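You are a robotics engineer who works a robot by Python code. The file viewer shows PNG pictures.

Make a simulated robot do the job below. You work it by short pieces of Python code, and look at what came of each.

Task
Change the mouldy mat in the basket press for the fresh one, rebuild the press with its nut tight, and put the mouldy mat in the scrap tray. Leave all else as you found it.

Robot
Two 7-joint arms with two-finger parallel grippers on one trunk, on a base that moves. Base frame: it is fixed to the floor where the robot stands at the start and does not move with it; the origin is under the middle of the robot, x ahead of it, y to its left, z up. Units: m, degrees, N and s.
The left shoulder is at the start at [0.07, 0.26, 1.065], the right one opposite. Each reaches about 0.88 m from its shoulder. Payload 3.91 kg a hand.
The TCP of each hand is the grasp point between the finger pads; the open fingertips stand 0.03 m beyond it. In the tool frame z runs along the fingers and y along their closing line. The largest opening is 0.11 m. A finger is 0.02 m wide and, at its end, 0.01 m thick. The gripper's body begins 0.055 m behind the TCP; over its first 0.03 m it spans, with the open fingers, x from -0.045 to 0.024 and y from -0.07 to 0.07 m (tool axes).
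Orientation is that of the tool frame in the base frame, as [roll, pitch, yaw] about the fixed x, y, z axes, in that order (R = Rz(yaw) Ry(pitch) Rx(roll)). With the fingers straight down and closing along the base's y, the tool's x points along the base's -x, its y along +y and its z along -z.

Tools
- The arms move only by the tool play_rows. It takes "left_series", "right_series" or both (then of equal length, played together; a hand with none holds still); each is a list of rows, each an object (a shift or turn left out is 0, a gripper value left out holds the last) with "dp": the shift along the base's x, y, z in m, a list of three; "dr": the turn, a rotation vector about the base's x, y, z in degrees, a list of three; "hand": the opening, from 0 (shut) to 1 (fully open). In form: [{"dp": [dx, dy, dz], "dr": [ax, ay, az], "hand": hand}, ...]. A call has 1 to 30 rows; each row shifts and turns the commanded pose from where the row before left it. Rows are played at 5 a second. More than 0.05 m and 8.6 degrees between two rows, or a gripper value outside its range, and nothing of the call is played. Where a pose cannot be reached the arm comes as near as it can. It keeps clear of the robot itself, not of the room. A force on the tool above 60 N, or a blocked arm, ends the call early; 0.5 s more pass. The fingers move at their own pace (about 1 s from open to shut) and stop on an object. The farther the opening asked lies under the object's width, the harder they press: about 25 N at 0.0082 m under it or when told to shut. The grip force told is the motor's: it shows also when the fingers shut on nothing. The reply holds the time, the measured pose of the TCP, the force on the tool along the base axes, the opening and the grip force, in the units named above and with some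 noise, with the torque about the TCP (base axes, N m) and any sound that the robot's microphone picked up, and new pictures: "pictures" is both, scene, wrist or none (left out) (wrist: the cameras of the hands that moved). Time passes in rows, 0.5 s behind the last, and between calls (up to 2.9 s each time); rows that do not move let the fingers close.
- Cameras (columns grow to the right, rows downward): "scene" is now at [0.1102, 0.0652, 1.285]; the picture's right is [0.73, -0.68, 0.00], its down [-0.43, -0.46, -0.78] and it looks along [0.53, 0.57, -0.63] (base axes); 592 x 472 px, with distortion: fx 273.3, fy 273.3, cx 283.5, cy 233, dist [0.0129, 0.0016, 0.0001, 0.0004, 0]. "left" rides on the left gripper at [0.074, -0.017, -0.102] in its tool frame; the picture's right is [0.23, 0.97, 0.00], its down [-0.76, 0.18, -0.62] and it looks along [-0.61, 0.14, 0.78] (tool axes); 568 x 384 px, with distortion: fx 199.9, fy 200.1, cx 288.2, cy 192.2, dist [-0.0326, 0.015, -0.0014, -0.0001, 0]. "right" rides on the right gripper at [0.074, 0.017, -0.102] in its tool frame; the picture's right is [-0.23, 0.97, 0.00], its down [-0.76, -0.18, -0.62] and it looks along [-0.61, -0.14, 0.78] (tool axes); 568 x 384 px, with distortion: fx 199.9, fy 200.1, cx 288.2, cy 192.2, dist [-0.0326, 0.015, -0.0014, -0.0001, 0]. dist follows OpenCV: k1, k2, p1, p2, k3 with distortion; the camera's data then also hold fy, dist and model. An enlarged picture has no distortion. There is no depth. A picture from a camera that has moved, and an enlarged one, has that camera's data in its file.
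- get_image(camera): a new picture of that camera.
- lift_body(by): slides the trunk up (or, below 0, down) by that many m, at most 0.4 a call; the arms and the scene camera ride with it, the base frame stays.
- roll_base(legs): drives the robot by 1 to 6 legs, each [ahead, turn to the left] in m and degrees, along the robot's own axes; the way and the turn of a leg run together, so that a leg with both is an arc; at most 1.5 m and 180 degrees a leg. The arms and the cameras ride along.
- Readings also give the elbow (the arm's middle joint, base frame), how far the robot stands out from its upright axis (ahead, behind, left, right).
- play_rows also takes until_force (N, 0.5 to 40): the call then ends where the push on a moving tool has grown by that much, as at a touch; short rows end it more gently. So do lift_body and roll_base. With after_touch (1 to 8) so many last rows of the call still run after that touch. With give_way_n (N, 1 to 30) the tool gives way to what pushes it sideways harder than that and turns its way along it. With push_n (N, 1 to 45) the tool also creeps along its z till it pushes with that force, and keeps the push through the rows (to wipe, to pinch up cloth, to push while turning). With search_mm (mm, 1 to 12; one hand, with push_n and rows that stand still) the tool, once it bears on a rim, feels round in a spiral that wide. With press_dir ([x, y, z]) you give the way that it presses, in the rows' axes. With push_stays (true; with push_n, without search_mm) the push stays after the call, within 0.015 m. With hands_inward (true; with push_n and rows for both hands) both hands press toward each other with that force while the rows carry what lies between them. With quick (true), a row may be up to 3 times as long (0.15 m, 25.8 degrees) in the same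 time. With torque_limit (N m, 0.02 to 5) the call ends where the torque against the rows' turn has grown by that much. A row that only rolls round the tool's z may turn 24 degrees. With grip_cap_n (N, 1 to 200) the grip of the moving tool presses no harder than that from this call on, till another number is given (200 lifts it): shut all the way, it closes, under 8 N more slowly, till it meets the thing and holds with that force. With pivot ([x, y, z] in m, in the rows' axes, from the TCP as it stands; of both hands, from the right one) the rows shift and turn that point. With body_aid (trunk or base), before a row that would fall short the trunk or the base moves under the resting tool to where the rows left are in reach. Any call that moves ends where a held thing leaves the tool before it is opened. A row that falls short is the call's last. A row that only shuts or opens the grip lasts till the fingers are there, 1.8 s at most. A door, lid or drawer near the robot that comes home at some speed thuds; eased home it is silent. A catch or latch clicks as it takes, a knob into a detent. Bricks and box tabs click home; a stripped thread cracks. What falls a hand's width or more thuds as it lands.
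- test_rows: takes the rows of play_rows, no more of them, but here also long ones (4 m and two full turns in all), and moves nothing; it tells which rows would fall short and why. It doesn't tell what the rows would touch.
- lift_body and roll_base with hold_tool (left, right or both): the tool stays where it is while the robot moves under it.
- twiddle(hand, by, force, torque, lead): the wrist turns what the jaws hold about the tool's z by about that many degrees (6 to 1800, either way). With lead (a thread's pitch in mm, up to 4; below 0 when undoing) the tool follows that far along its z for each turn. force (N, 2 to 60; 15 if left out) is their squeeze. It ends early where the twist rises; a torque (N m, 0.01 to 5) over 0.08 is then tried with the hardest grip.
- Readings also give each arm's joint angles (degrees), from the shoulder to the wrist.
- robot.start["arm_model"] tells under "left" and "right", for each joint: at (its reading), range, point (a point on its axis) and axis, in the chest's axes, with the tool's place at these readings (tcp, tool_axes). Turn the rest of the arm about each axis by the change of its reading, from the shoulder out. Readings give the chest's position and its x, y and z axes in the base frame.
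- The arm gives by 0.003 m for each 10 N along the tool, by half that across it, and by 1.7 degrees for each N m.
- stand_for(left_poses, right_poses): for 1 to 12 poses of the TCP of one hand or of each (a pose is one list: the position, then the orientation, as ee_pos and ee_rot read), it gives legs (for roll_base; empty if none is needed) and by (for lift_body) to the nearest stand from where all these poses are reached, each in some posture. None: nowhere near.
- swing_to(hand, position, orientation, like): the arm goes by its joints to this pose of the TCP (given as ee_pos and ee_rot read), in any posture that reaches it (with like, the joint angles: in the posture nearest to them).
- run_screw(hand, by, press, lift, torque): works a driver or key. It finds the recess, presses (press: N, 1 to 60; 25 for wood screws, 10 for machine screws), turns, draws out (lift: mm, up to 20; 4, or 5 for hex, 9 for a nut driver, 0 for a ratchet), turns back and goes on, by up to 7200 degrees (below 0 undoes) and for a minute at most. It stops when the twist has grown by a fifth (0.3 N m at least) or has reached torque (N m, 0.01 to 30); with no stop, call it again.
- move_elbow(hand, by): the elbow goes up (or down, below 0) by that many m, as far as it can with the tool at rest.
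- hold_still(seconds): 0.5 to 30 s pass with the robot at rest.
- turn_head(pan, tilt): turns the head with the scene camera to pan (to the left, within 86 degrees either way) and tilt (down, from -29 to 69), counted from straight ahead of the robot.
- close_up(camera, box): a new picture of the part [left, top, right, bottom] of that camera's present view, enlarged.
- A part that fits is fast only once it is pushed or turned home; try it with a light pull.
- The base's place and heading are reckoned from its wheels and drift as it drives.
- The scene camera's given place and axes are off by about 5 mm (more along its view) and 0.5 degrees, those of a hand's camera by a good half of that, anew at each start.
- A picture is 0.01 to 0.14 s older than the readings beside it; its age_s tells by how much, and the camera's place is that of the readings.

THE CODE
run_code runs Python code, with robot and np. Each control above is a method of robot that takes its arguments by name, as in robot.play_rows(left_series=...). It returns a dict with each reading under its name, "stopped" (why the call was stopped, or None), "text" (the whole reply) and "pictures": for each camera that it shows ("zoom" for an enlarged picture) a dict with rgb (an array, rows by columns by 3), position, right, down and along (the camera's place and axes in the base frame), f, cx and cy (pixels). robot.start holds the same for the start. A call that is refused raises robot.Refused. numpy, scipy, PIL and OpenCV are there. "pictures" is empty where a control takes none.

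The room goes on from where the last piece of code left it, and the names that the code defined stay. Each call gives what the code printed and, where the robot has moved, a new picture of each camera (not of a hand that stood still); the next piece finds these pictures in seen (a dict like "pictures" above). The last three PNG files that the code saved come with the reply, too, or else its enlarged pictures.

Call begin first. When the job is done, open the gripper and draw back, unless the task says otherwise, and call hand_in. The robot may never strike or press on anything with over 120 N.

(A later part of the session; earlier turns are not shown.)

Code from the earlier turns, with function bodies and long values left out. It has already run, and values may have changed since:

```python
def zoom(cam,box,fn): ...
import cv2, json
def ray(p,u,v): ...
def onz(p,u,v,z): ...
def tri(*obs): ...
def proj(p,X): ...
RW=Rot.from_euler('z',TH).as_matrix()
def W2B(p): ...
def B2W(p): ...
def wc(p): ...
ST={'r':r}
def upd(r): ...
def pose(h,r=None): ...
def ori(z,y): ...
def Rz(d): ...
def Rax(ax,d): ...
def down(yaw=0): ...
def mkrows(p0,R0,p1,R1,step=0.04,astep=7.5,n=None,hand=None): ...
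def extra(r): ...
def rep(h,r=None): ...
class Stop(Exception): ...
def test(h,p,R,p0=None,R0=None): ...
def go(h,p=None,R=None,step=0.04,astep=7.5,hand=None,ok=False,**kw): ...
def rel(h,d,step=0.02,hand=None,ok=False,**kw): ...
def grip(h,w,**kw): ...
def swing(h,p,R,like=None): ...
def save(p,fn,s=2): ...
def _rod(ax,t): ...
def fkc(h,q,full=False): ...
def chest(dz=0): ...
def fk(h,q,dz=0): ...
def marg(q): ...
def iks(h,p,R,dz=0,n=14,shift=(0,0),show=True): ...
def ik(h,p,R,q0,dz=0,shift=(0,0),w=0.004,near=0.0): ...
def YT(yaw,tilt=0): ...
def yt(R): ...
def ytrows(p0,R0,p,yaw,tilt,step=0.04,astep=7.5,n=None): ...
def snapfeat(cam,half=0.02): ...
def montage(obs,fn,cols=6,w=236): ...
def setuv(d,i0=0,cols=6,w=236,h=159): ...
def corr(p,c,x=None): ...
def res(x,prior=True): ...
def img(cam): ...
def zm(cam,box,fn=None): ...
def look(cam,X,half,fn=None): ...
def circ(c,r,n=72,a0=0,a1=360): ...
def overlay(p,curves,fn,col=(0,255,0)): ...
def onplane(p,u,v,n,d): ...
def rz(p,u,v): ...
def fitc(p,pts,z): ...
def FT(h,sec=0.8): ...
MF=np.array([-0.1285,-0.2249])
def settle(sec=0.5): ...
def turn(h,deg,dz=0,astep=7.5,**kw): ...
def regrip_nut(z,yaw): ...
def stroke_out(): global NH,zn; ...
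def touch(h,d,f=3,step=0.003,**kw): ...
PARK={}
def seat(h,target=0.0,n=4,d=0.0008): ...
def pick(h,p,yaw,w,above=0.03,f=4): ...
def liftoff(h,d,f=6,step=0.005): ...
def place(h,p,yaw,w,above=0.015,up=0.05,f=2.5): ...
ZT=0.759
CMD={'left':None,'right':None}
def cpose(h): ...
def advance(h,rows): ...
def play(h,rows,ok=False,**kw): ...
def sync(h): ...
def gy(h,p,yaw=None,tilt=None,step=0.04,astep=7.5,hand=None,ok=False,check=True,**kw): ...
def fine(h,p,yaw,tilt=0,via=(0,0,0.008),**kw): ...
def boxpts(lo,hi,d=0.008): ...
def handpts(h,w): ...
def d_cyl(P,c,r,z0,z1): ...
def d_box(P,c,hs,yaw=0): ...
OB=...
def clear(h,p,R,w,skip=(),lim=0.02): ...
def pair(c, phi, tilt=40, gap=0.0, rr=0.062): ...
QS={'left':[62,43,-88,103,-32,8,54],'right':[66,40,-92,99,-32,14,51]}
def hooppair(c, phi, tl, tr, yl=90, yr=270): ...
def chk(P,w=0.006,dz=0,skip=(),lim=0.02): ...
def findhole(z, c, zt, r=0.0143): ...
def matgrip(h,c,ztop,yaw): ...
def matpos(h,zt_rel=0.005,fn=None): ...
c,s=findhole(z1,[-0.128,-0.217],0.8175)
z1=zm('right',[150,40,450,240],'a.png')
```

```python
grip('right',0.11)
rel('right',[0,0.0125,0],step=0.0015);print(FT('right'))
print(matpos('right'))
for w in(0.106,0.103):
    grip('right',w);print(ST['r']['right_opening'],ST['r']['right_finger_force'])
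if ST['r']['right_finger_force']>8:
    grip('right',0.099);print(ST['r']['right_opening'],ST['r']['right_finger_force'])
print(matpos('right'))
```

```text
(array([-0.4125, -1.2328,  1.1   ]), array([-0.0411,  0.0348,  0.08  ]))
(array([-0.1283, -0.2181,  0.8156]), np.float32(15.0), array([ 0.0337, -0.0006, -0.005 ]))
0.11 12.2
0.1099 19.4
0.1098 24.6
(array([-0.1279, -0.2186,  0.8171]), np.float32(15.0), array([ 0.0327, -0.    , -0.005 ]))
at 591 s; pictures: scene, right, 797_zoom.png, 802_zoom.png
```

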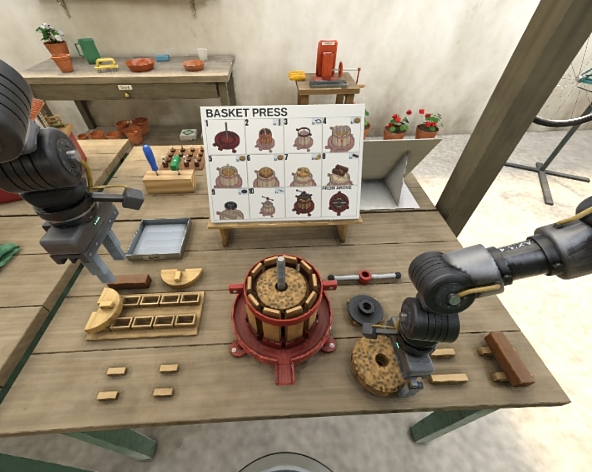

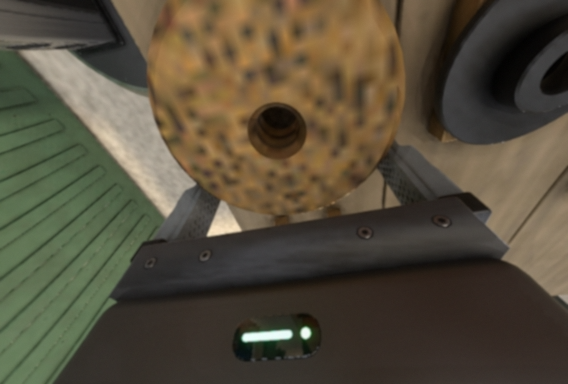

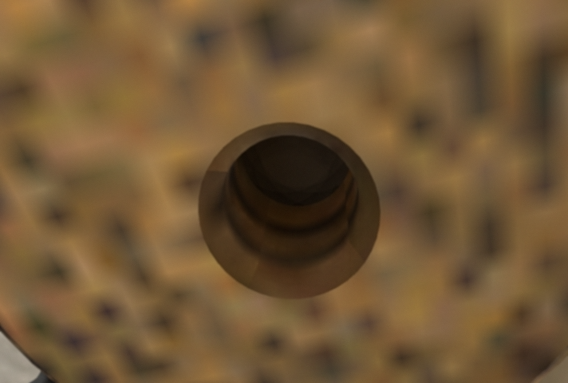

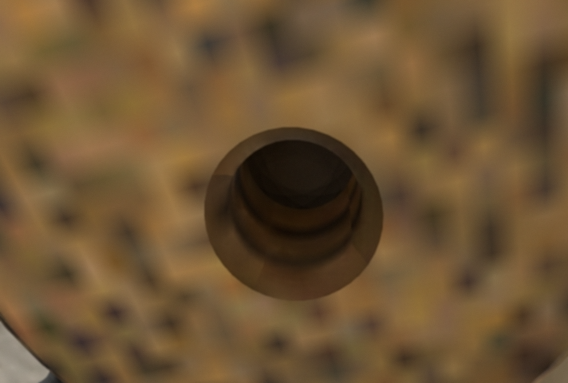

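```python
def matpos(h,zt_rel=0.005,fn=None,off=0.034):
    p,R=pose(h);g=p+off*R[:,0]+[0,0,zt_rel]
    z=look(h,g,0.03);c,s=findhole(z,g,g[2])
    if fn: overlay(z,[circ(c,0.0143)],fn)
    return c,round(float(s),1),R.T@(c-p),ST['r'][h+'_opening']
rel('right',[0,0,0.01],step=0.003);print(FT('right',2),matpos('right'))
gy('right',[-0.125,-0.30,0.835],270,0,step=0.01);print(matpos('right'))
gy('right',[-0.10,-0.39,0.835],270,0,step=0.01)
gy('right',[0.035,-0.43,0.835],270,0,step=0.01)
gy('right',[0.035,-0.484,0.82],270,0,step=0.01);print(matpos('right',fn='a.png'))
r=touch('right',[0,0,-0.03],f=3,step=0.002);print(seat('right'),pose('right')[0],r['stopped'])
```

```text
(array([-0.949 , -0.3152, -4.3   ]), array([-0.1233,  0.0096,  0.02  ])) (array([-0.129 , -0.2173,  0.8262]), 15.0, array([ 0.0352, -0.0014, -0.005 ]), 0.1098)
(array([-0.1252, -0.2673,  0.8385]), 15.0, array([ 0.0344, -0.0006, -0.005 ]), 0.1098)
(array([ 0.0367, -0.4513,  0.8237]), 15.0, array([ 0.0348,  0.0002, -0.005 ]), 0.1098)
[ 0.379  -0.4431 -0.6   ] [ 0.0355 -0.485   0.7916] stopped in row 15 (right hand): the force on the tool changed by as much as was asked; the commanded pose now lies on the row's line, as far along as the tool got
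at 610 s; pictures: scene, right, a.png
```

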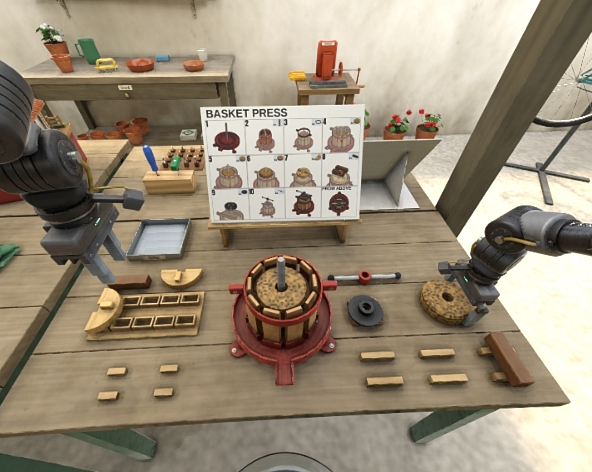

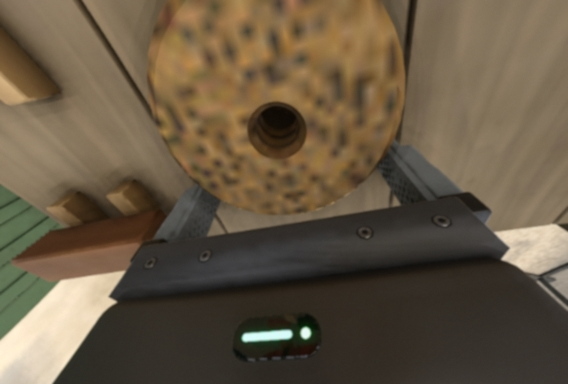

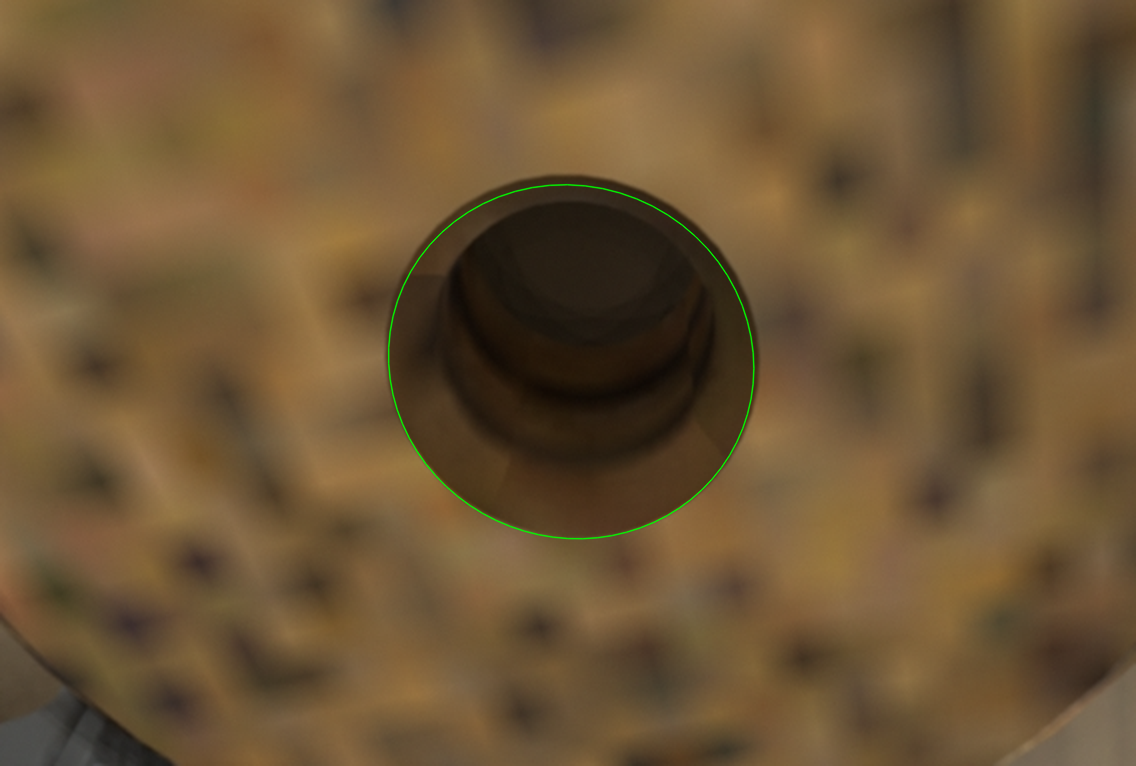

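```python
PARK['fresh']=pose('right')
grip('right',0.11);rel('right',[0,-0.012,0],step=0.003);rel('right',[0,0,0.07],step=0.015)
R1=np.array([0.036,-0.451])
OB['fresh']=lambda P:d_cyl(P,R1,0.062,0.759,0.80)
HS=('left','right')
def hooppair(c,phi,tl=-40,tr=0):
    out={}
    for h,y0,s,t in(('left',90,1,tl),('right',90,-1,tr)):
        R=YT(y0+phi,t);d=Rz(phi)@np.array([0,s,0.]);tt=np.radians(abs(t))
        tip=np.array(c,float)+d*(0.0875+0.01*np.cos(tt)+0.004)+[0,0,0.003+0.01*np.sin(tt)]
        out[h]=(tip-R@np.array([0,0,0.03]),R)
    return out
def interp(ways,step=0.015,astep=3):
    out=[np.array(ways[0],float)]
    for a,b in zip(ways[:-1],ways[1:]):
        a=np.array(a,float);b=np.array(b,float);n=max(1,int(np.ceil(max(np.linalg.norm(b[:3]-a[:3])/step,abs(b[3]-a[3])/astep)-1e-9)))
        out+=[a+(b-a)*i/n for i in range(1,n+1)]
    return out
def pathcheck(fn,ways,w,obj,skip=(),q0=None,oskip=()):
    worst={};q=dict(q0 or QS);mm={h:99 for h in HS}
    for x in interp(ways,0.02,5):
        P=fn(x[:3],x[3])
        for h in HS:
            for d,n,k in clear(h,*P[h],w,skip,0.025):
                if d<worst.get((h,n,k),(9,))[0]: worst[(h,n,k)]=(d,x.round(2).tolist())
            q[h],e=ik(h,*P[h],q[h]);mm[h]=min(mm[h],marg(q[h]) if e<1e-3 else -1)
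            pts=fk(h,q[h])[2];L=np.vstack([np.linspace(pts[3],pts[4],8),np.linspace(pts[2],pts[3],8)])
            for k,f in OB.items():
                if k in skip: continue
                d=round(float(f(L).min()-0.06),3)
                if d<0.04 and d<worst.get((h,'arm',k),(9,))[0]: worst[(h,'arm',k)]=(d,x.round(2).tolist())
        Q=obj@Rz(x[3]).T+x[:3]
        for k,f in OB.items():
            if k in skip or k in oskip: continue
            d=round(float(f(Q).min()),3)
            if d<0.015 and d<worst.get(('obj',k),(9,))[0]: worst[('obj',k)]=(d,x.round(2).tolist())
    print('joint margins',mm)
    for k,v in sorted(worst.items(),key=lambda t:t[1][0]): print('  ',k,v)
HOOP=np.vstack([circ([0,0,z],r,60) for z in(0,0.022) for r in(0.083,0.0865)]+[boxpts([-0.007,0.086,0],[0.007,0.12,0.022])*[1,s,1] for s in(1,-1)])
HW=[[0,0,0.96,0],[0,0,1.045,0],[-0.05,-0.12,1.045,12],[-0.11,-0.20,1.0,32],[-0.125,-0.225,0.93,40],[-0.125,-0.225,ZT,40]]
pathcheck(hooppair,HW,0.03,HOOP,skip=('hoop',),q0={'left':[62,43,-88,103,-32,8,-126],'right':[110,10,-110,100,-65,10,90]})
```

```text
joint margins {'left': -1, 'right': 16.926101873180244}
   ('obj', 'table') (-0.001, [-0.12, -0.22, 0.76, 40.0])
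   ('left', 'fing', 'table') (0.002, [-0.12, -0.22, 0.76, 40.0])
   ('right', 'fing', 'table') (0.002, [-0.12, -0.22, 0.76, 40.0])
   ('obj', 'st0') (0.008, [0.0, 0.0, 0.96, 0.0])
   ('obj', 'st1') (0.008, [0.0, 0.0, 0.96, 0.0])
   ('obj', 'st2') (0.008, [0.0, 0.0, 0.96, 0.0])
   ('obj', 'st3') (0.008, [0.0, 0.0, 0.96, 0.0])
   ('obj', 'st4') (0.008, [0.0, 0.0, 0.96, 0.0])
   ('obj', 'st5') (0.008, [0.0, 0.0, 0.96, 0.0])
   ('obj', 'st6') (0.008, [0.0, 0.0, 0.96, 0.0])
   ('obj', 'st7') (0.008, [0.0, 0.0, 0.96, 0.0])
   ('obj', 'st8') (0.008, [0.0, 0.0, 0.96, 0.0])
   ('obj', 'st9') (0.008, [0.0, 0.0, 0.96, 0.0])
   ('obj', 'washer') (0.008, [-0.12, -0.22, 0.8, 40.0])
   ('right', 'fing', 'P2b') (0.013, [-0.12, -0.22, 0.76, 40.0])
   ('right', 'fing', 'st5') (0.014, [0.0, 0.0, 0.96, 0.0])
   ('right', 'fing', 'st4') (0.02, [0.0, 0.0, 0.96, 0.0])
   ('right', 'fing', 'st6') (0.02, [0.0, 0.0, 0.96, 0.0])
   ('left', 'fing', 'st0') (0.024, [0.0, 0.0, 0.96, 0.0])
at 613 s; pictures: scene, right
```

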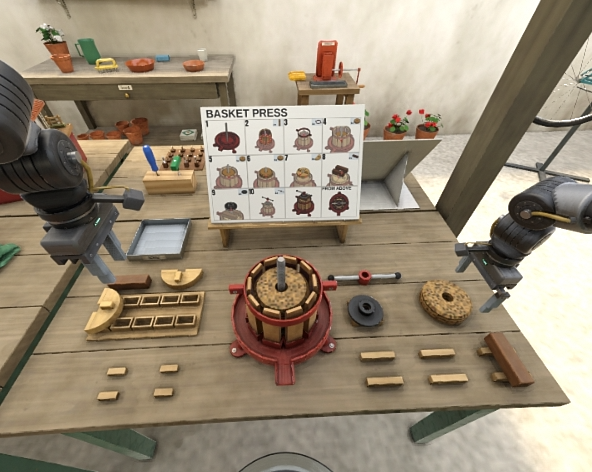

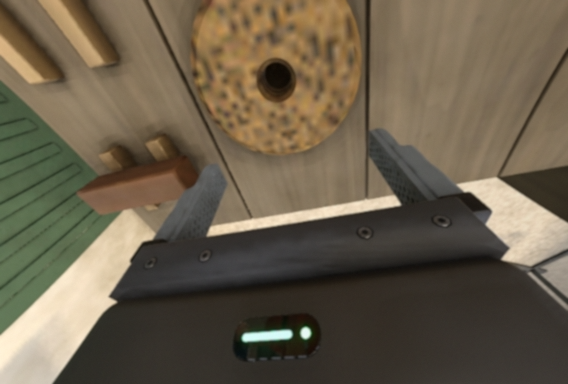

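```python
def qlist(fn,ways,q0,dz=0,hs=HS):
    q=dict(q0)
    for x in interp(ways,0.05,10):
        P=fn(x[:3],x[3]);s=''
        for h in hs:
            q[h],e=ik(h,*P[h],q[h],dz);s+=' %s m%.0f e%.3f el%s'%(q[h].round(0).astype(int).tolist(),marg(q[h]),e,fk(h,q[h],dz)[2][3].round(2))
        print(x.round(2),s)
Q0={'left':[62,43,-88,103,-32,8,-126],'right':[110,10,-110,100,-65,10,90]}
qlist(hooppair,HW,Q0,hs=['left'])
print()
HW=[[0,0,0.96,0],[0,0,1.045,0],[-0.04,-0.14,1.045,0],[-0.10,-0.22,1.01,12],[-0.125,-0.23,0.93,26],[-0.125,-0.225,0.85,38],[-0.125,-0.225,ZT,38]]
qlist(hooppair,HW,Q0,hs=['left'])
pathcheck(hooppair,HW,0.03,HOOP,skip=('hoop','table'),q0=Q0)
```

```text
[0.   0.   0.96 0.  ]  [85, 45, -90, 115, -50, 7, -107] m29 e0.000 el[-0.11  0.5   1.21]
[0. 0. 1. 0.]  [91, 45, -91, 117, -50, 10, -102] m27 e0.000 el[-0.11  0.5   1.24]
[0.   0.   1.04 0.  ]  [98, 45, -92, 118, -51, 15, -97] m26 e0.000 el[-0.11  0.5   1.27]
[-0.02 -0.04  1.04  4.  ]  [97, 41, -90, 124, -50, 5, -86] m20 e0.000 el[-0.09  0.48  1.28]
[-0.03 -0.08  1.04  8.  ]  [98, 34, -91, 129, -50, -4, -73] m15 e0.000 el[-0.07  0.44  1.28]
[-0.05 -0.12  1.04 12.  ]  [101, 26, -93, 132, -50, -12, -60] m12 e0.000 el[-0.05  0.39  1.3 ]
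[-0.07 -0.15  1.03 18.67]  [105, 15, -99, 137, -50, -25, -42] m7 e0.000 el[-0.04  0.32  1.33]
[-0.09 -0.17  1.01 25.33]  [110, 0, -104, 138, -53, -35, -20] m6 e0.000 el[-0.05  0.23  1.36]
[-0.11 -0.2   1.   32.  ]  [115, -16, -105, 137, -61, -39, 5] m7 e0.000 el[-0.08  0.12  1.38]
[-0.12 -0.21  0.97 36.  ]  [103, -22, -104, 133, -78, -42, 17] m1 e0.001 el[-0.08  0.08  1.31]
[-0.12 -0.22  0.93 40.  ]  [92, -22, -104, 127, -83, -46, 13] m1 e0.019 el[-0.07  0.08  1.24]
[-0.12 -0.22  0.89 40.  ]  [84, -22, -109, 123, -83, -53, 9] m1 e0.015 el[-0.08  0.08  1.19]
[-0.12 -0.22  0.84 40.  ]  [76, -22, -114, 118, -83, -60, 6] m1 e0.005 el[-0.09  0.08  1.14]
[-0.12 -0.22  0.8  40.  ]  [66, -17, -114, 112, -77, -67, -10] m6 e0.001 el[-0.09  0.11  1.08]
[-0.12 -0.22  0.76 40.  ]  [41, 3, -103, 110, -15, -77, -99] m26 e0.000 el[-0.16  0.24  0.95]

[0.   0.   0.96 0.  ]  [85, 45, -90, 115, -50, 7, -107] m29 e0.000 el[-0.11  0.5   1.21]
[0. 0. 1. 0.]  [91, 45, -91, 117, -50, 10, -102] m27 e0.000 el[-0.11  0.5   1.24]
[0.   0.   1.04 0.  ]  [98, 45, -92, 118, -51, 15, -97] m26 e0.000 el[-0.11  0.5   1.27]
[-0.01 -0.05  1.04  0.  ]  [97, 39, -91, 120, -50, 10, -91] m24 e0.000 el[-0.08  0.47  1.28]
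[-0.03 -0.09  1.04  0.  ]  [97, 32, -90, 120, -50, 5, -85] m24 e0.000 el[-0.06  0.43  1.28]
[-0.04 -0.14  1.04  0.  ]  [97, 25, -91, 119, -49, 1, -80] m25 e0.000 el[-0.05  0.38  1.28]
[-0.06 -0.17  1.03  4.  ]  [97, 20, -92, 123, -50, -8, -71] m21 e0.000 el[-0.04  0.35  1.28]
[-0.08 -0.19  1.02  8.  ]  [97, 13, -94, 126, -50, -17, -60] m18 e0.000 el[-0.03  0.31  1.28]
[-0.1  -0.22  1.01 12.  ]  [99, 5, -96, 127, -51, -25, -49] m17 e0.000 el[-0.03  0.26  1.29]
[-0.11 -0.22  0.97 19.  ]  [96, -3, -101, 130, -55, -37, -35] m14 e0.000 el[-0.03  0.2   1.27]
[-0.12 -0.23  0.93 26.  ]  [94, -13, -107, 129, -63, -47, -17] m10 e0.000 el[-0.05  0.14  1.25]
[-0.12 -0.23  0.89 32.  ]  [88, -19, -112, 125, -70, -53, -5] m4 e0.000 el[-0.06  0.1   1.22]
[-0.12 -0.22  0.85 38.  ]  [78, -22, -114, 119, -81, -59, 5] m1 e0.001 el[-0.08  0.08  1.16]
[-0.12 -0.22  0.8  38.  ]  [64, -14, -110, 113, -74, -68, -20] m9 e0.000 el[-0.09  0.14  1.07]
[-0.12 -0.22  0.76 38.  ]  [40, 4, -101, 110, -15, -75, -102] m27 e0.000 el[-0.16  0.25  0.94]
joint margins {'left': 0.5000004062995096, 'right': 15.070169080191903}
   ('obj', 'st0') (0.008, [0.0, 0.0, 0.96, 0.0])
   ('obj', 'st1') (0.008, [0.0, 0.0, 0.96, 0.0])
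   ('obj', 'st2') (0.008, [0.0, 0.0, 0.96, 0.0])
   ('obj', 'st3') (0.008, [0.0, 0.0, 0.96, 0.0])
   ('obj', 'st4') (0.008, [0.0, 0.0, 0.96, 0.0])
   ('obj', 'st5') (0.008, [0.0, 0.0, 0.96, 0.0])
   ('obj', 'st6') (0.008, [0.0, 0.0, 0.96, 0.0])
   ('obj', 'st7') (0.008, [0.0, 0.0, 0.96, 0.0])
   ('obj', 'st8') (0.008, [0.0, 0.0, 0.96, 0.0])
   ('obj', 'st9') (0.008, [0.0, 0.0, 0.96, 0.0])
   ('obj', 'washer') (0.008, [-0.12, -0.22, 0.8, 38.0])
   ('right', 'fing', 'P2b') (0.011, [-0.12, -0.22, 0.76, 38.0])
   ('right', 'fing', 'st5') (0.014, [0.0, 0.0, 0.96, 0.0])
   ('left', 'body', 'pan') (0.019, [-0.12, -0.22, 0.76, 38.0])
   ('right', 'fing', 'st4') (0.02, [0.0, 0.0, 0.96, 0.0])
   ('right', 'fing', 'st6') (0.02, [0.0, 0.0, 0.96, 0.0])
   ('left', 'fing', 'spindle') (0.02, [-0.03, -0.11, 1.04, 0.0])
   ('left', 'fing', 'st0') (0.024, [0.0, 0.0, 0.96, 0.0])
at 613 s; pictures: none, as the robot has not moved
```

```python
HW=[[0,0,0.93,0],[0,0,1.045,0],[-0.04,-0.14,1.045,0],[-0.10,-0.22,1.01,10],[-0.125,-0.23,0.93,22],[-0.125,-0.222,0.85,32],[-0.125,-0.222,ZT,32]]
for dz in(0.08,0.14):
    print(dz);qlist(hooppair,HW,Q0,dz)
```

```text
0.08
[0.   0.   0.93 0.  ]  [69, 43, -90, 107, -45, 1, -121] m37 e0.000 el[-0.11  0.49  1.21] [95, 10, -118, 98, -63, 1, 85] m21 e0.000 el[-0.05 -0.3   1.34]
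[0.   0.   0.97 0.  ]  [74, 44, -89, 110, -47, 2, -116] m34 e0.000 el[-0.11  0.49  1.24] [100, 10, -118, 101, -63, 5, 88] m21 e0.000 el[-0.06 -0.31  1.37]
[0.   0.   1.01 0.  ]  [80, 44, -90, 113, -49, 4, -111] m31 e0.000 el[-0.11  0.5   1.26] [106, 10, -118, 104, -62, 10, 90] m22 e0.000 el[-0.06 -0.31  1.41]
[0.   0.   1.04 0.  ]  [85, 45, -90, 116, -50, 7, -106] m28 e0.000 el[-0.11  0.5   1.29] [111, 10, -118, 105, -62, 14, 91] m22 e0.000 el[-0.07 -0.31  1.44]
[-0.01 -0.05  1.04  0.  ]  [85, 39, -90, 117, -49, 2, -100] m27 e0.000 el[-0.08  0.47  1.29] [112, 17, -118, 112, -63, 12, 89] m21 e0.000 el[-0.08 -0.35  1.44]
[-0.03 -0.09  1.04  0.  ]  [85, 32, -90, 118, -49, -3, -95] m26 e0.000 el[-0.06  0.43  1.29] [113, 25, -119, 117, -64, 10, 87] m20 e0.000 el[-0.1  -0.4   1.44]
[-0.04 -0.14  1.04  0.  ]  [85, 25, -91, 117, -49, -7, -90] m27 e0.000 el[-0.04  0.38  1.29] [114, 32, -121, 121, -65, 8, 83] m19 e0.000 el[-0.12 -0.44  1.44]
[-0.06 -0.17  1.03  3.33]  [84, 20, -92, 120, -50, -15, -83] m24 e0.000 el[-0.04  0.35  1.28] [113, 37, -121, 124, -66, 6, 77] m18 e0.000 el[-0.14 -0.47  1.42]
[-0.08 -0.19  1.02  6.67]  [83, 14, -94, 122, -50, -24, -75] m22 e0.000 el[-0.03  0.32  1.27] [111, 41, -122, 126, -67, 3, 71] m17 e0.000 el[-0.15 -0.49  1.41]
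[-0.1  -0.22  1.01 10.  ]  [82, 8, -96, 122, -52, -32, -66] m22 e0.000 el[-0.03  0.27  1.26] [110, 46, -123, 127, -68, 1, 65] m16 e0.000 el[-0.17 -0.52  1.4 ]
[-0.11 -0.22  0.97 16.  ]  [75, 4, -99, 122, -54, -43, -61] m22 e0.000 el[-0.04  0.25  1.22] [103, 47, -121, 125, -67, -5, 56] m17 e0.000 el[-0.17 -0.52  1.36]
[-0.12 -0.23  0.93 22.  ]  [67, 0, -100, 120, -57, -54, -57] m23 e0.000 el[-0.06  0.22  1.17] [95, 47, -119, 122, -66, -10, 47] m18 e0.000 el[-0.16 -0.52  1.33]
[-0.12 -0.23  0.89 27.  ]  [52, 3, -93, 116, -56, -64, -70] m26 e0.000 el[-0.11  0.24  1.08] [88, 45, -117, 116, -65, -14, 39] m19 e0.000 el[-0.15 -0.51  1.29]
[-0.12 -0.22  0.85 32.  ]  [38, 7, -92, 112, -29, -70, -103] m30 e0.000 el[-0.17  0.28  1.02] [80, 43, -114, 110, -64, -17, 30] m20 e0.000 el[-0.15 -0.5   1.26]
[-0.12 -0.22  0.8  32.  ]  [38, 8, -101, 106, -7, -64, -116] m31 e0.000 el[-0.18  0.28  1.02] [72, 42, -109, 103, -62, -20, 24] m22 e0.000 el[-0.16 -0.5   1.21]
[-0.12 -0.22  0.76 32.  ]  [35, 8, -105, 98, 3, -57, -123] m31 e0.000 el[-0.19  0.28  1.  ] [63, 41, -104, 96, -60, -23, 16] m24 e0.000 el[-0.17 -0.49  1.17]
0.14
[0.   0.   0.93 0.  ]  [64, 40, -92, 99, -40, 1, -128] m44 e0.000 el[-0.12  0.48  1.24] [86, 9, -116, 92, -63, -5, 79] m21 e0.000 el[-0.05 -0.3   1.34]
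[0.   0.   0.97 0.  ]  [67, 42, -90, 104, -44, 1, -123] m40 e0.000 el[-0.12  0.49  1.26] [92, 10, -117, 96, -63, -1, 83] m21 e0.000 el[-0.05 -0.3   1.37]
[0.   0.   1.01 0.  ]  [71, 43, -89, 108, -46, 1, -119] m36 e0.000 el[-0.11  0.49  1.28] [97, 10, -118, 100, -63, 3, 86] m21 e0.000 el[-0.05 -0.3   1.41]
[0.   0.   1.04 0.  ]  [76, 44, -90, 112, -48, 3, -113] m32 e0.000 el[-0.11  0.5   1.31] [103, 10, -118, 102, -63, 7, 89] m21 e0.000 el[-0.06 -0.31  1.45]
[-0.01 -0.05  1.04  0.  ]  [76, 38, -89, 113, -48, -2, -108] m31 e0.000 el[-0.09  0.46  1.3 ] [103, 17, -118, 109, -63, 4, 87] m21 e0.000 el[-0.07 -0.35  1.45]
[-0.03 -0.09  1.04  0.  ]  [76, 32, -90, 113, -48, -7, -103] m31 e0.000 el[-0.07  0.43  1.29] [104, 24, -119, 114, -64, 2, 84] m20 e0.000 el[-0.08 -0.4   1.45]
[-0.04 -0.14  1.04  0.  ]  [76, 25, -90, 113, -48, -11, -99] m31 e0.000 el[-0.05  0.38  1.29] [104, 32, -120, 118, -65, 0, 80] m19 e0.000 el[-0.11 -0.44  1.44]
[-0.06 -0.17  1.03  3.33]  [73, 20, -91, 115, -49, -20, -93] m29 e0.000 el[-0.05  0.36  1.27] [103, 37, -120, 120, -65, -2, 74] m19 e0.000 el[-0.12 -0.47  1.43]
[-0.08 -0.19  1.02  6.67]  [71, 15, -92, 117, -49, -28, -87] m27 e0.000 el[-0.05  0.32  1.25] [101, 41, -120, 122, -66, -5, 68] m18 e0.000 el[-0.14 -0.49  1.42]
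[-0.1  -0.22  1.01 10.  ]  [69, 10, -93, 117, -51, -36, -81] m27 e0.000 el[-0.05  0.29  1.24] [99, 46, -120, 123, -67, -7, 61] m17 e0.000 el[-0.16 -0.52  1.41]
[-0.11 -0.22  0.97 16.  ]  [58, 8, -92, 116, -51, -48, -82] m28 e0.000 el[-0.08  0.28  1.18] [91, 47, -118, 120, -66, -12, 51] m18 e0.000 el[-0.16 -0.52  1.37]
[-0.12 -0.23  0.93 22.  ]  [43, 8, -86, 113, -47, -59, -95] m31 e0.000 el[-0.14  0.28  1.1 ] [83, 47, -115, 115, -64, -16, 41] m20 e0.000 el[-0.16 -0.52  1.33]
[-0.12 -0.23  0.89 27.  ]  [38, 9, -93, 109, -25, -62, -110] m32 e0.000 el[-0.17  0.29  1.08] [76, 45, -111, 108, -63, -19, 32] m21 e0.000 el[-0.16 -0.51  1.3 ]
[-0.12 -0.22  0.85 32.  ]  [37, 8, -103, 104, -3, -62, -119] m31 e0.000 el[-0.18  0.28  1.07] [69, 42, -108, 101, -61, -21, 21] m23 e0.000 el[-0.16 -0.49  1.26]
[-0.12 -0.22  0.8  32.  ]  [34, 7, -106, 95, 4, -55, -125] m30 e0.000 el[-0.2   0.28  1.06] [61, 41, -102, 93, -59, -24, 14] m25 e0.000 el[-0.17 -0.49  1.22]
[-0.12 -0.22  0.76 32.  ]  [31, 6, -107, 86, 8, -48, -128] m29 e0.000 el[-0.22  0.27  1.05] [52, 38, -95, 84, -56, -26, 5] m28 e0.000 el[-0.19 -0.47  1.18]
at 613 s; pictures: none, as the robot has not moved
```

```python
gy('right',[0.0,-0.4,0.95],200,0,hand=0.032)
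upd(robot.lift_body(by=0.12));CMD['left']=CMD['right']=None;settle()
gy('right',[-0.02,-0.25,1.05],90,0)
gy('right',[-0.004,-0.115,1.03],90,0)
gy('left',[-0.02,0.25,1.07],90,-40,hand=0.032)
P=hooppair([-0.003,-0.003,0.921],0)
gy('left',P['left'][0]+[0,0.01,0.07],90,-40);settle();rep('left');rep('right')
zl=look('left',[0,0.09,0.94],0.05,'a.png');zr=look('right',[0,-0.09,0.94],0.05,'b.png')
zs=look('scene',[0,0,0.90],0.13,'c.png')
```

```text
left p [-0.0032  0.1244  1.0236] z [ 0.001 -0.645 -0.764] y [-1.     0.001 -0.003] F [ 0.8 -0.2 -0.7] T [ 0.    0.01 -0.01] open 0.0319 grip 0.0 q [88.1, 42.0, -115.4, 111.0, -27.9, 4.6, -112.6]
right p [-0.002  -0.1147  1.0296] z [ 0.005  0.002 -1.   ] y [-1.    -0.007 -0.005] F [ 0.5 -0.1 -0.2] T [-0.01 -0.01  0.01] open 0.0317 grip 0.1 q [94.6, 14.0, -109.5, 101.6, -70.9, 0.5, 84.2]
at 627 s; pictures: scene, right, left, a.png, b.png, c.png
```

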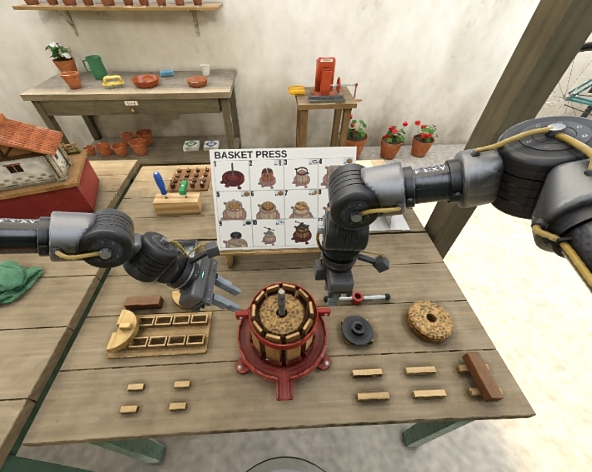

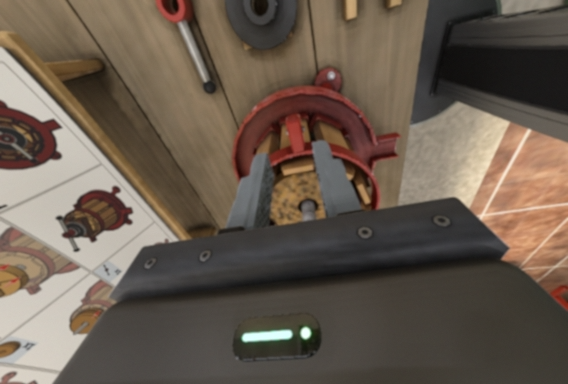

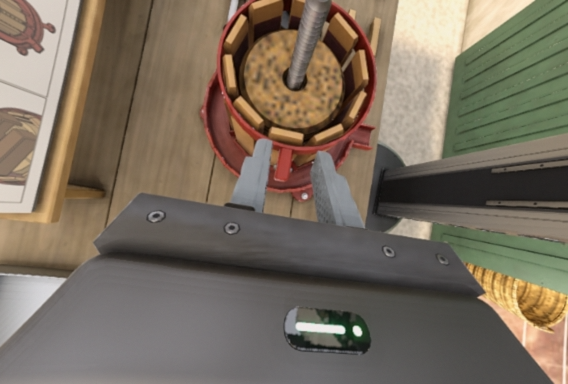

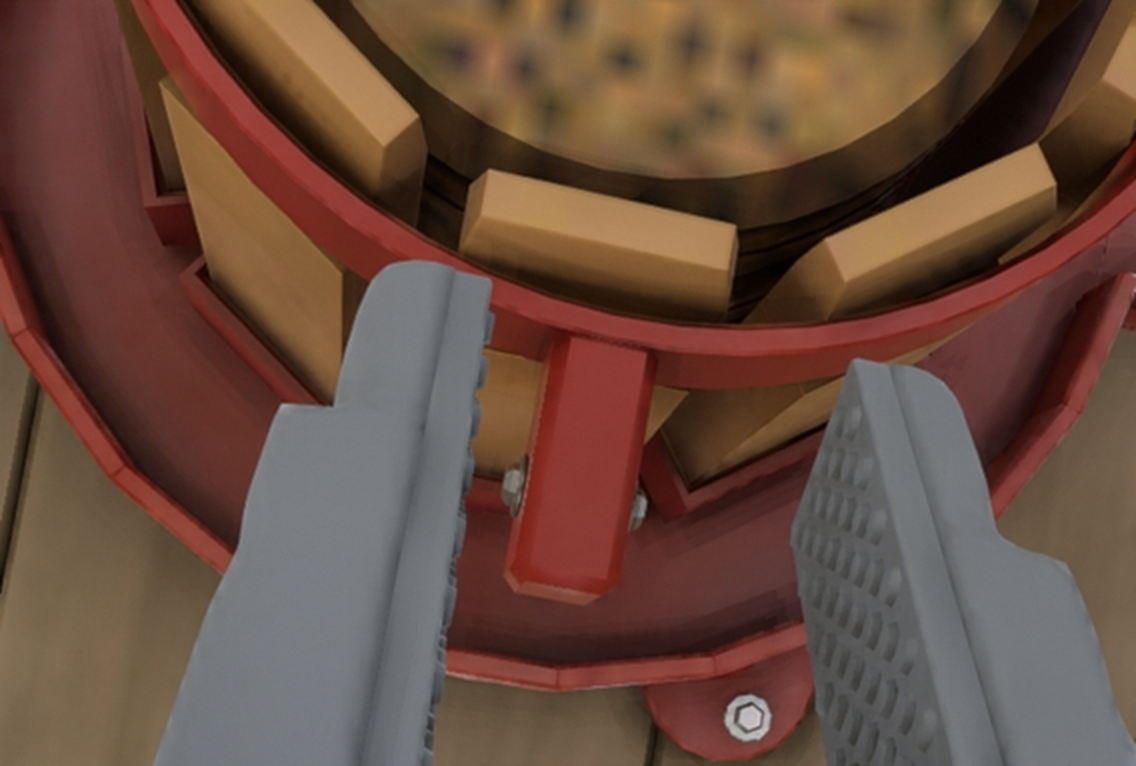

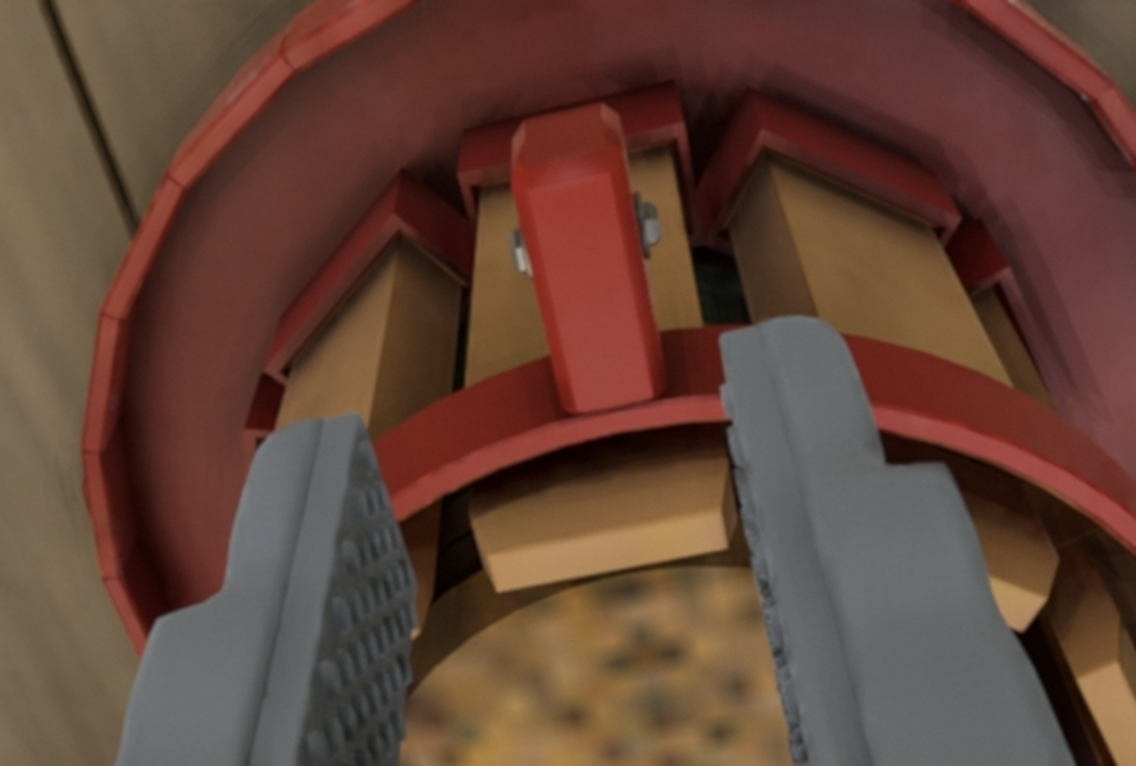

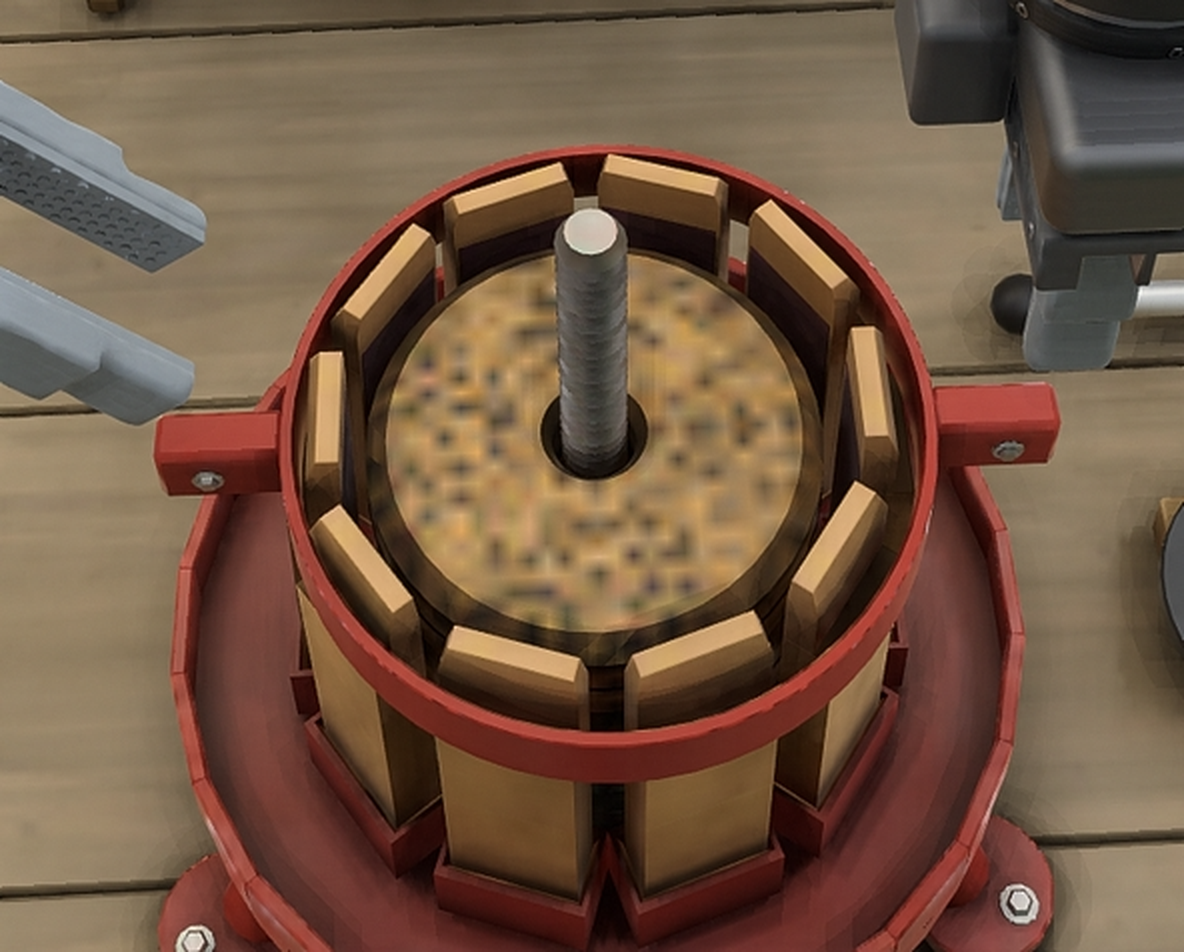

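```python
print('bolts',onz(zs,195,943,.7675),onz(zs,1019,903,.7675),onz(zl,748,717,.7675))
print('L',tri((zl,606,590),(zs,157,447)),tri((zl,522,577),(zs,162,418)),onz(zl,648,350,.943),onz(zl,572,337,.943))
print('R',tri((zr,615,174),(zs,1056,414)),tri((zr,528,191),(zs,1050,384)),onz(zr,653,401,.943),onz(zr,568,413,.943))
print('socket',tri((zr,682,122),(zs,906,647)),tri((zr,766,128),(zs,897,692)),tri((zr,961,219),(zs,822,818)),tri((zr,749,90),(zs,893,735)))
print('rim',tri((zl,558,690),(zs,170,672)))
```

```text
bolts [-0.0701  0.1209  0.7675] [-0.07   -0.1207  0.7675] [-0.0697  0.1211  0.7675]
L (array([-0.0082,  0.1147,  0.9444]), [0.0006, 0.0006]) (array([0.0024, 0.1147, 0.9402]), [0.0006, 0.0006]) [-0.0086  0.0832  0.943 ] [0.0015 0.0836 0.943 ]
R (array([-0.0113, -0.12  ,  0.9481]), [0.0003, 0.0003]) (array([-0.0012, -0.12  ,  0.9463]), [0.0007, 0.0007]) [-0.0101 -0.0879  0.943 ] [ 0.001  -0.0887  0.943 ]
socket (array([-0.0218, -0.0877,  0.8366]), [0.0006, 0.0006]) (array([-0.036 , -0.0835,  0.8387]), [0.0001, 0.0001]) (array([-0.0696, -0.0587,  0.838 ]), [0.0003, 0.0003]) (array([-0.0363, -0.0833,  0.8121]), [0.0013, 0.0013])
rim (array([-0.0163,  0.1248,  0.8288]), [0.0002, 0.0002])
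at 627 s; pictures: none, as the robot has not moved
```

```python
def play2(rl,rr,ok=False,**kw):
    for i in range(0,len(rl),30):
        r=upd(robot.play_rows(left_series=rl[i:i+30],right_series=rr[i:i+30],**kw))
        if r['stopped'] or 'out of reach' in r['text'] or any(k in kw for k in('push_n','give_way_n')): CMD['left']=CMD['right']=None
        else: advance('left',rl[i:i+30]);advance('right',rr[i:i+30])
        if r['stopped'] or 'out of reach' in r['text']:
            if ok: return r
            rep('left');rep('right'); raise Stop(str(r['stopped']))
    return r
def FT2(sec=0.6):
    r=settle(sec);return [(RW.T@np.array(r[h+'_contact_force'])).round(1) for h in HS]
def rel2(d,step=0.005,dl=None,**kw):
    rr=mkrows(np.zeros(3),np.eye(3),d,np.eye(3),step)
    rl=rr if dl is None else mkrows(np.zeros(3),np.eye(3),dl,np.eye(3),n=len(rr))
    return play2(rl,rr,**kw)
def grip2(w): return play2([{'hand':w/0.11}],[{'hand':w/0.11}])
HC=np.array([-0.0043,-0.0025,0.922])
P=hooppair(HC,-0.6)
fine('left',P['left'][0]+[0,0.01,0.03],89.4,-40);fine('right',P['right'][0]+[0,0,0.03],89.4,0)
r=touch('left',[0,-0.01,-0.03],f=3,step=0.005);print(r['stopped'])
r=touch('right',[0,0,-0.03],f=3,step=0.005);print(r['stopped'])
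print(FT2());grip2(0);print(FT2(),ST['r']['left_opening'],ST['r']['right_opening'])
rep('left');rep('right')
zs=look('scene',[0,0,0.93],0.13,'c.png')
```

```text
None
None
[array([-0.3, -0.7,  0.3]), array([ 0.2, -0.2,  1. ])]
[array([-1.1,  0.4,  0.2]), array([ 1.7, -0.3,  0.3])] 0.0136 0.0138
left p [-0.0022  0.117   0.9549] z [-0.013 -0.64  -0.768] y [-1.     0.013  0.005] F [-1.1  0.4  0.2] T [ 0.01 -0.03 -0.12] open 0.0136 grip 24.9 q [79.8, 38.0, -116.4, 102.9, -24.2, 4.2, -118.8]
right p [-0.0069 -0.1038  0.9554] z [-0.002  0.004 -1.   ] y [-1.     0.016  0.002] F [ 1.7 -0.3  0.3] T [ 0.02 -0.06 -0.03] open 0.0138 grip 25.2 q [86.1, 11.3, -112.5, 94.8, -66.9, -5.6, 81.4]
at 640 s; pictures: scene, right, left, c.png
```

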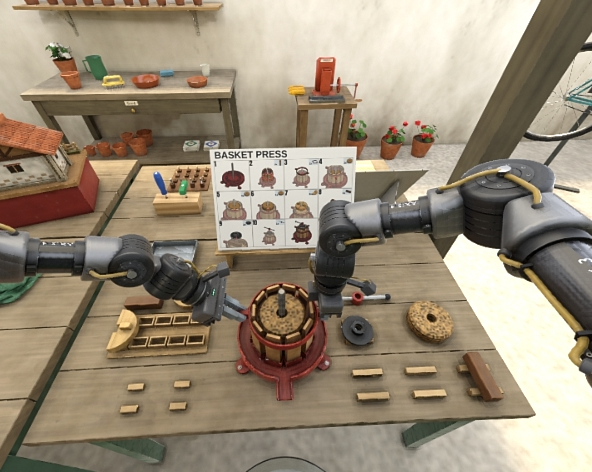

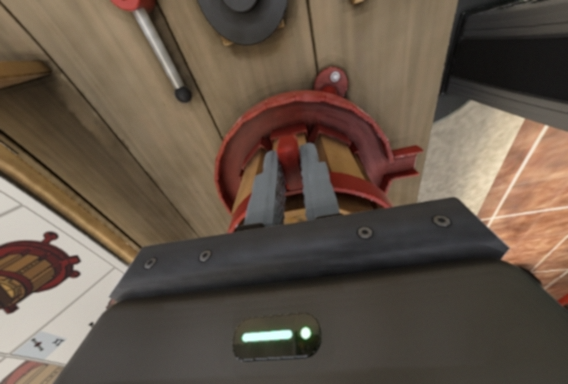

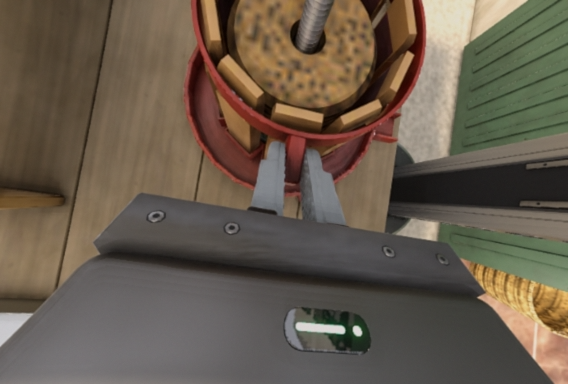

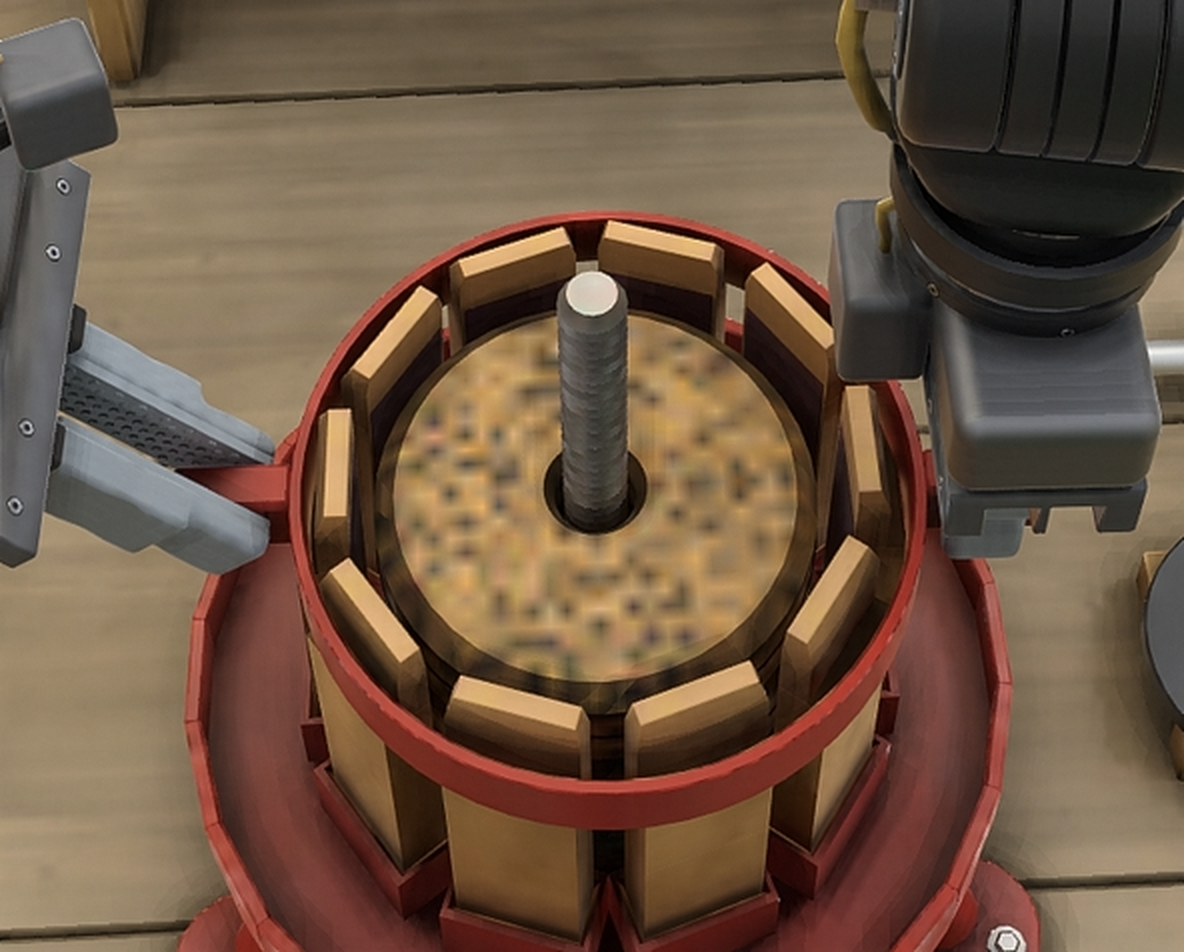

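```python
OBJ={'x':np.r_[HC,-0.6]}
def rows2(ways,step=0.012,astep=2.5):
    X=interp([OBJ['x']]+list(ways),step,astep);out={}
    for h in HS:
        p,R=cpose(h);rows=[]
        for a,b in zip(X[:-1],X[1:]):
            D=Rz(b[3]-a[3]);pn=D@(p-a[:3])+b[:3];Rn=D@R
            rows+=mkrows(p,R,pn,Rn,n=1);p,R=pn,Rn
        out[h]=rows
    return out,X
def test2(ways):
    L=sum(np.linalg.norm(np.array(b[:3])-a[:3]) for a,b in zip([OBJ['x']]+list(ways[:-1]),ways))
    o,X=rows2(ways,max(0.012,L/20),6)
    return robot.test_rows(left_series=o['left'][:30],right_series=o['right'][:30])['text']
def move2(ways,step=0.012,astep=2.5,ok=False,**kw):
    o,X=rows2(ways,step,astep);p0={h:cpose(h)[0] for h in HS}
    r=play2(o['left'],o['right'],ok=ok,**kw)
    if r['stopped']: OBJ['x']=OBJ['x']+np.r_[np.mean([pose(h)[0]-p0[h] for h in HS],0),0]
    else: OBJ['x']=X[-1]
    return r
move2([[*HC[:2],0.928,-0.6]],step=0.002);print(FT2())
move2([[0,0,0.934,0]],step=0.002);print(FT2())
move2([[0,0,0.965,0]],step=0.004);print(FT2(1.5))
zs=look('scene',[0,0,0.93],0.13,'c.png')
HW=[[0,0,1.048,0],[-0.04,-0.14,1.048,0],[-0.10,-0.22,1.01,10],[-0.125,-0.23,0.93,22],[-0.126,-0.222,0.85,33],[-0.126,-0.222,0.78,33]]
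print(test2(HW))
```

```text
[array([-0.6,  1.3, -2.1]), array([ 1.1, -0.5, -0.8])]
[array([-1. ,  1.6, -1.4]), array([ 0.7, -1.9, -2.2])]
[array([-0.3,  3.5, -1.3]), array([ 2.2, -4. , -1.7])]
every row is in reach
at 647 s; pictures: scene, right, left, c.png
```

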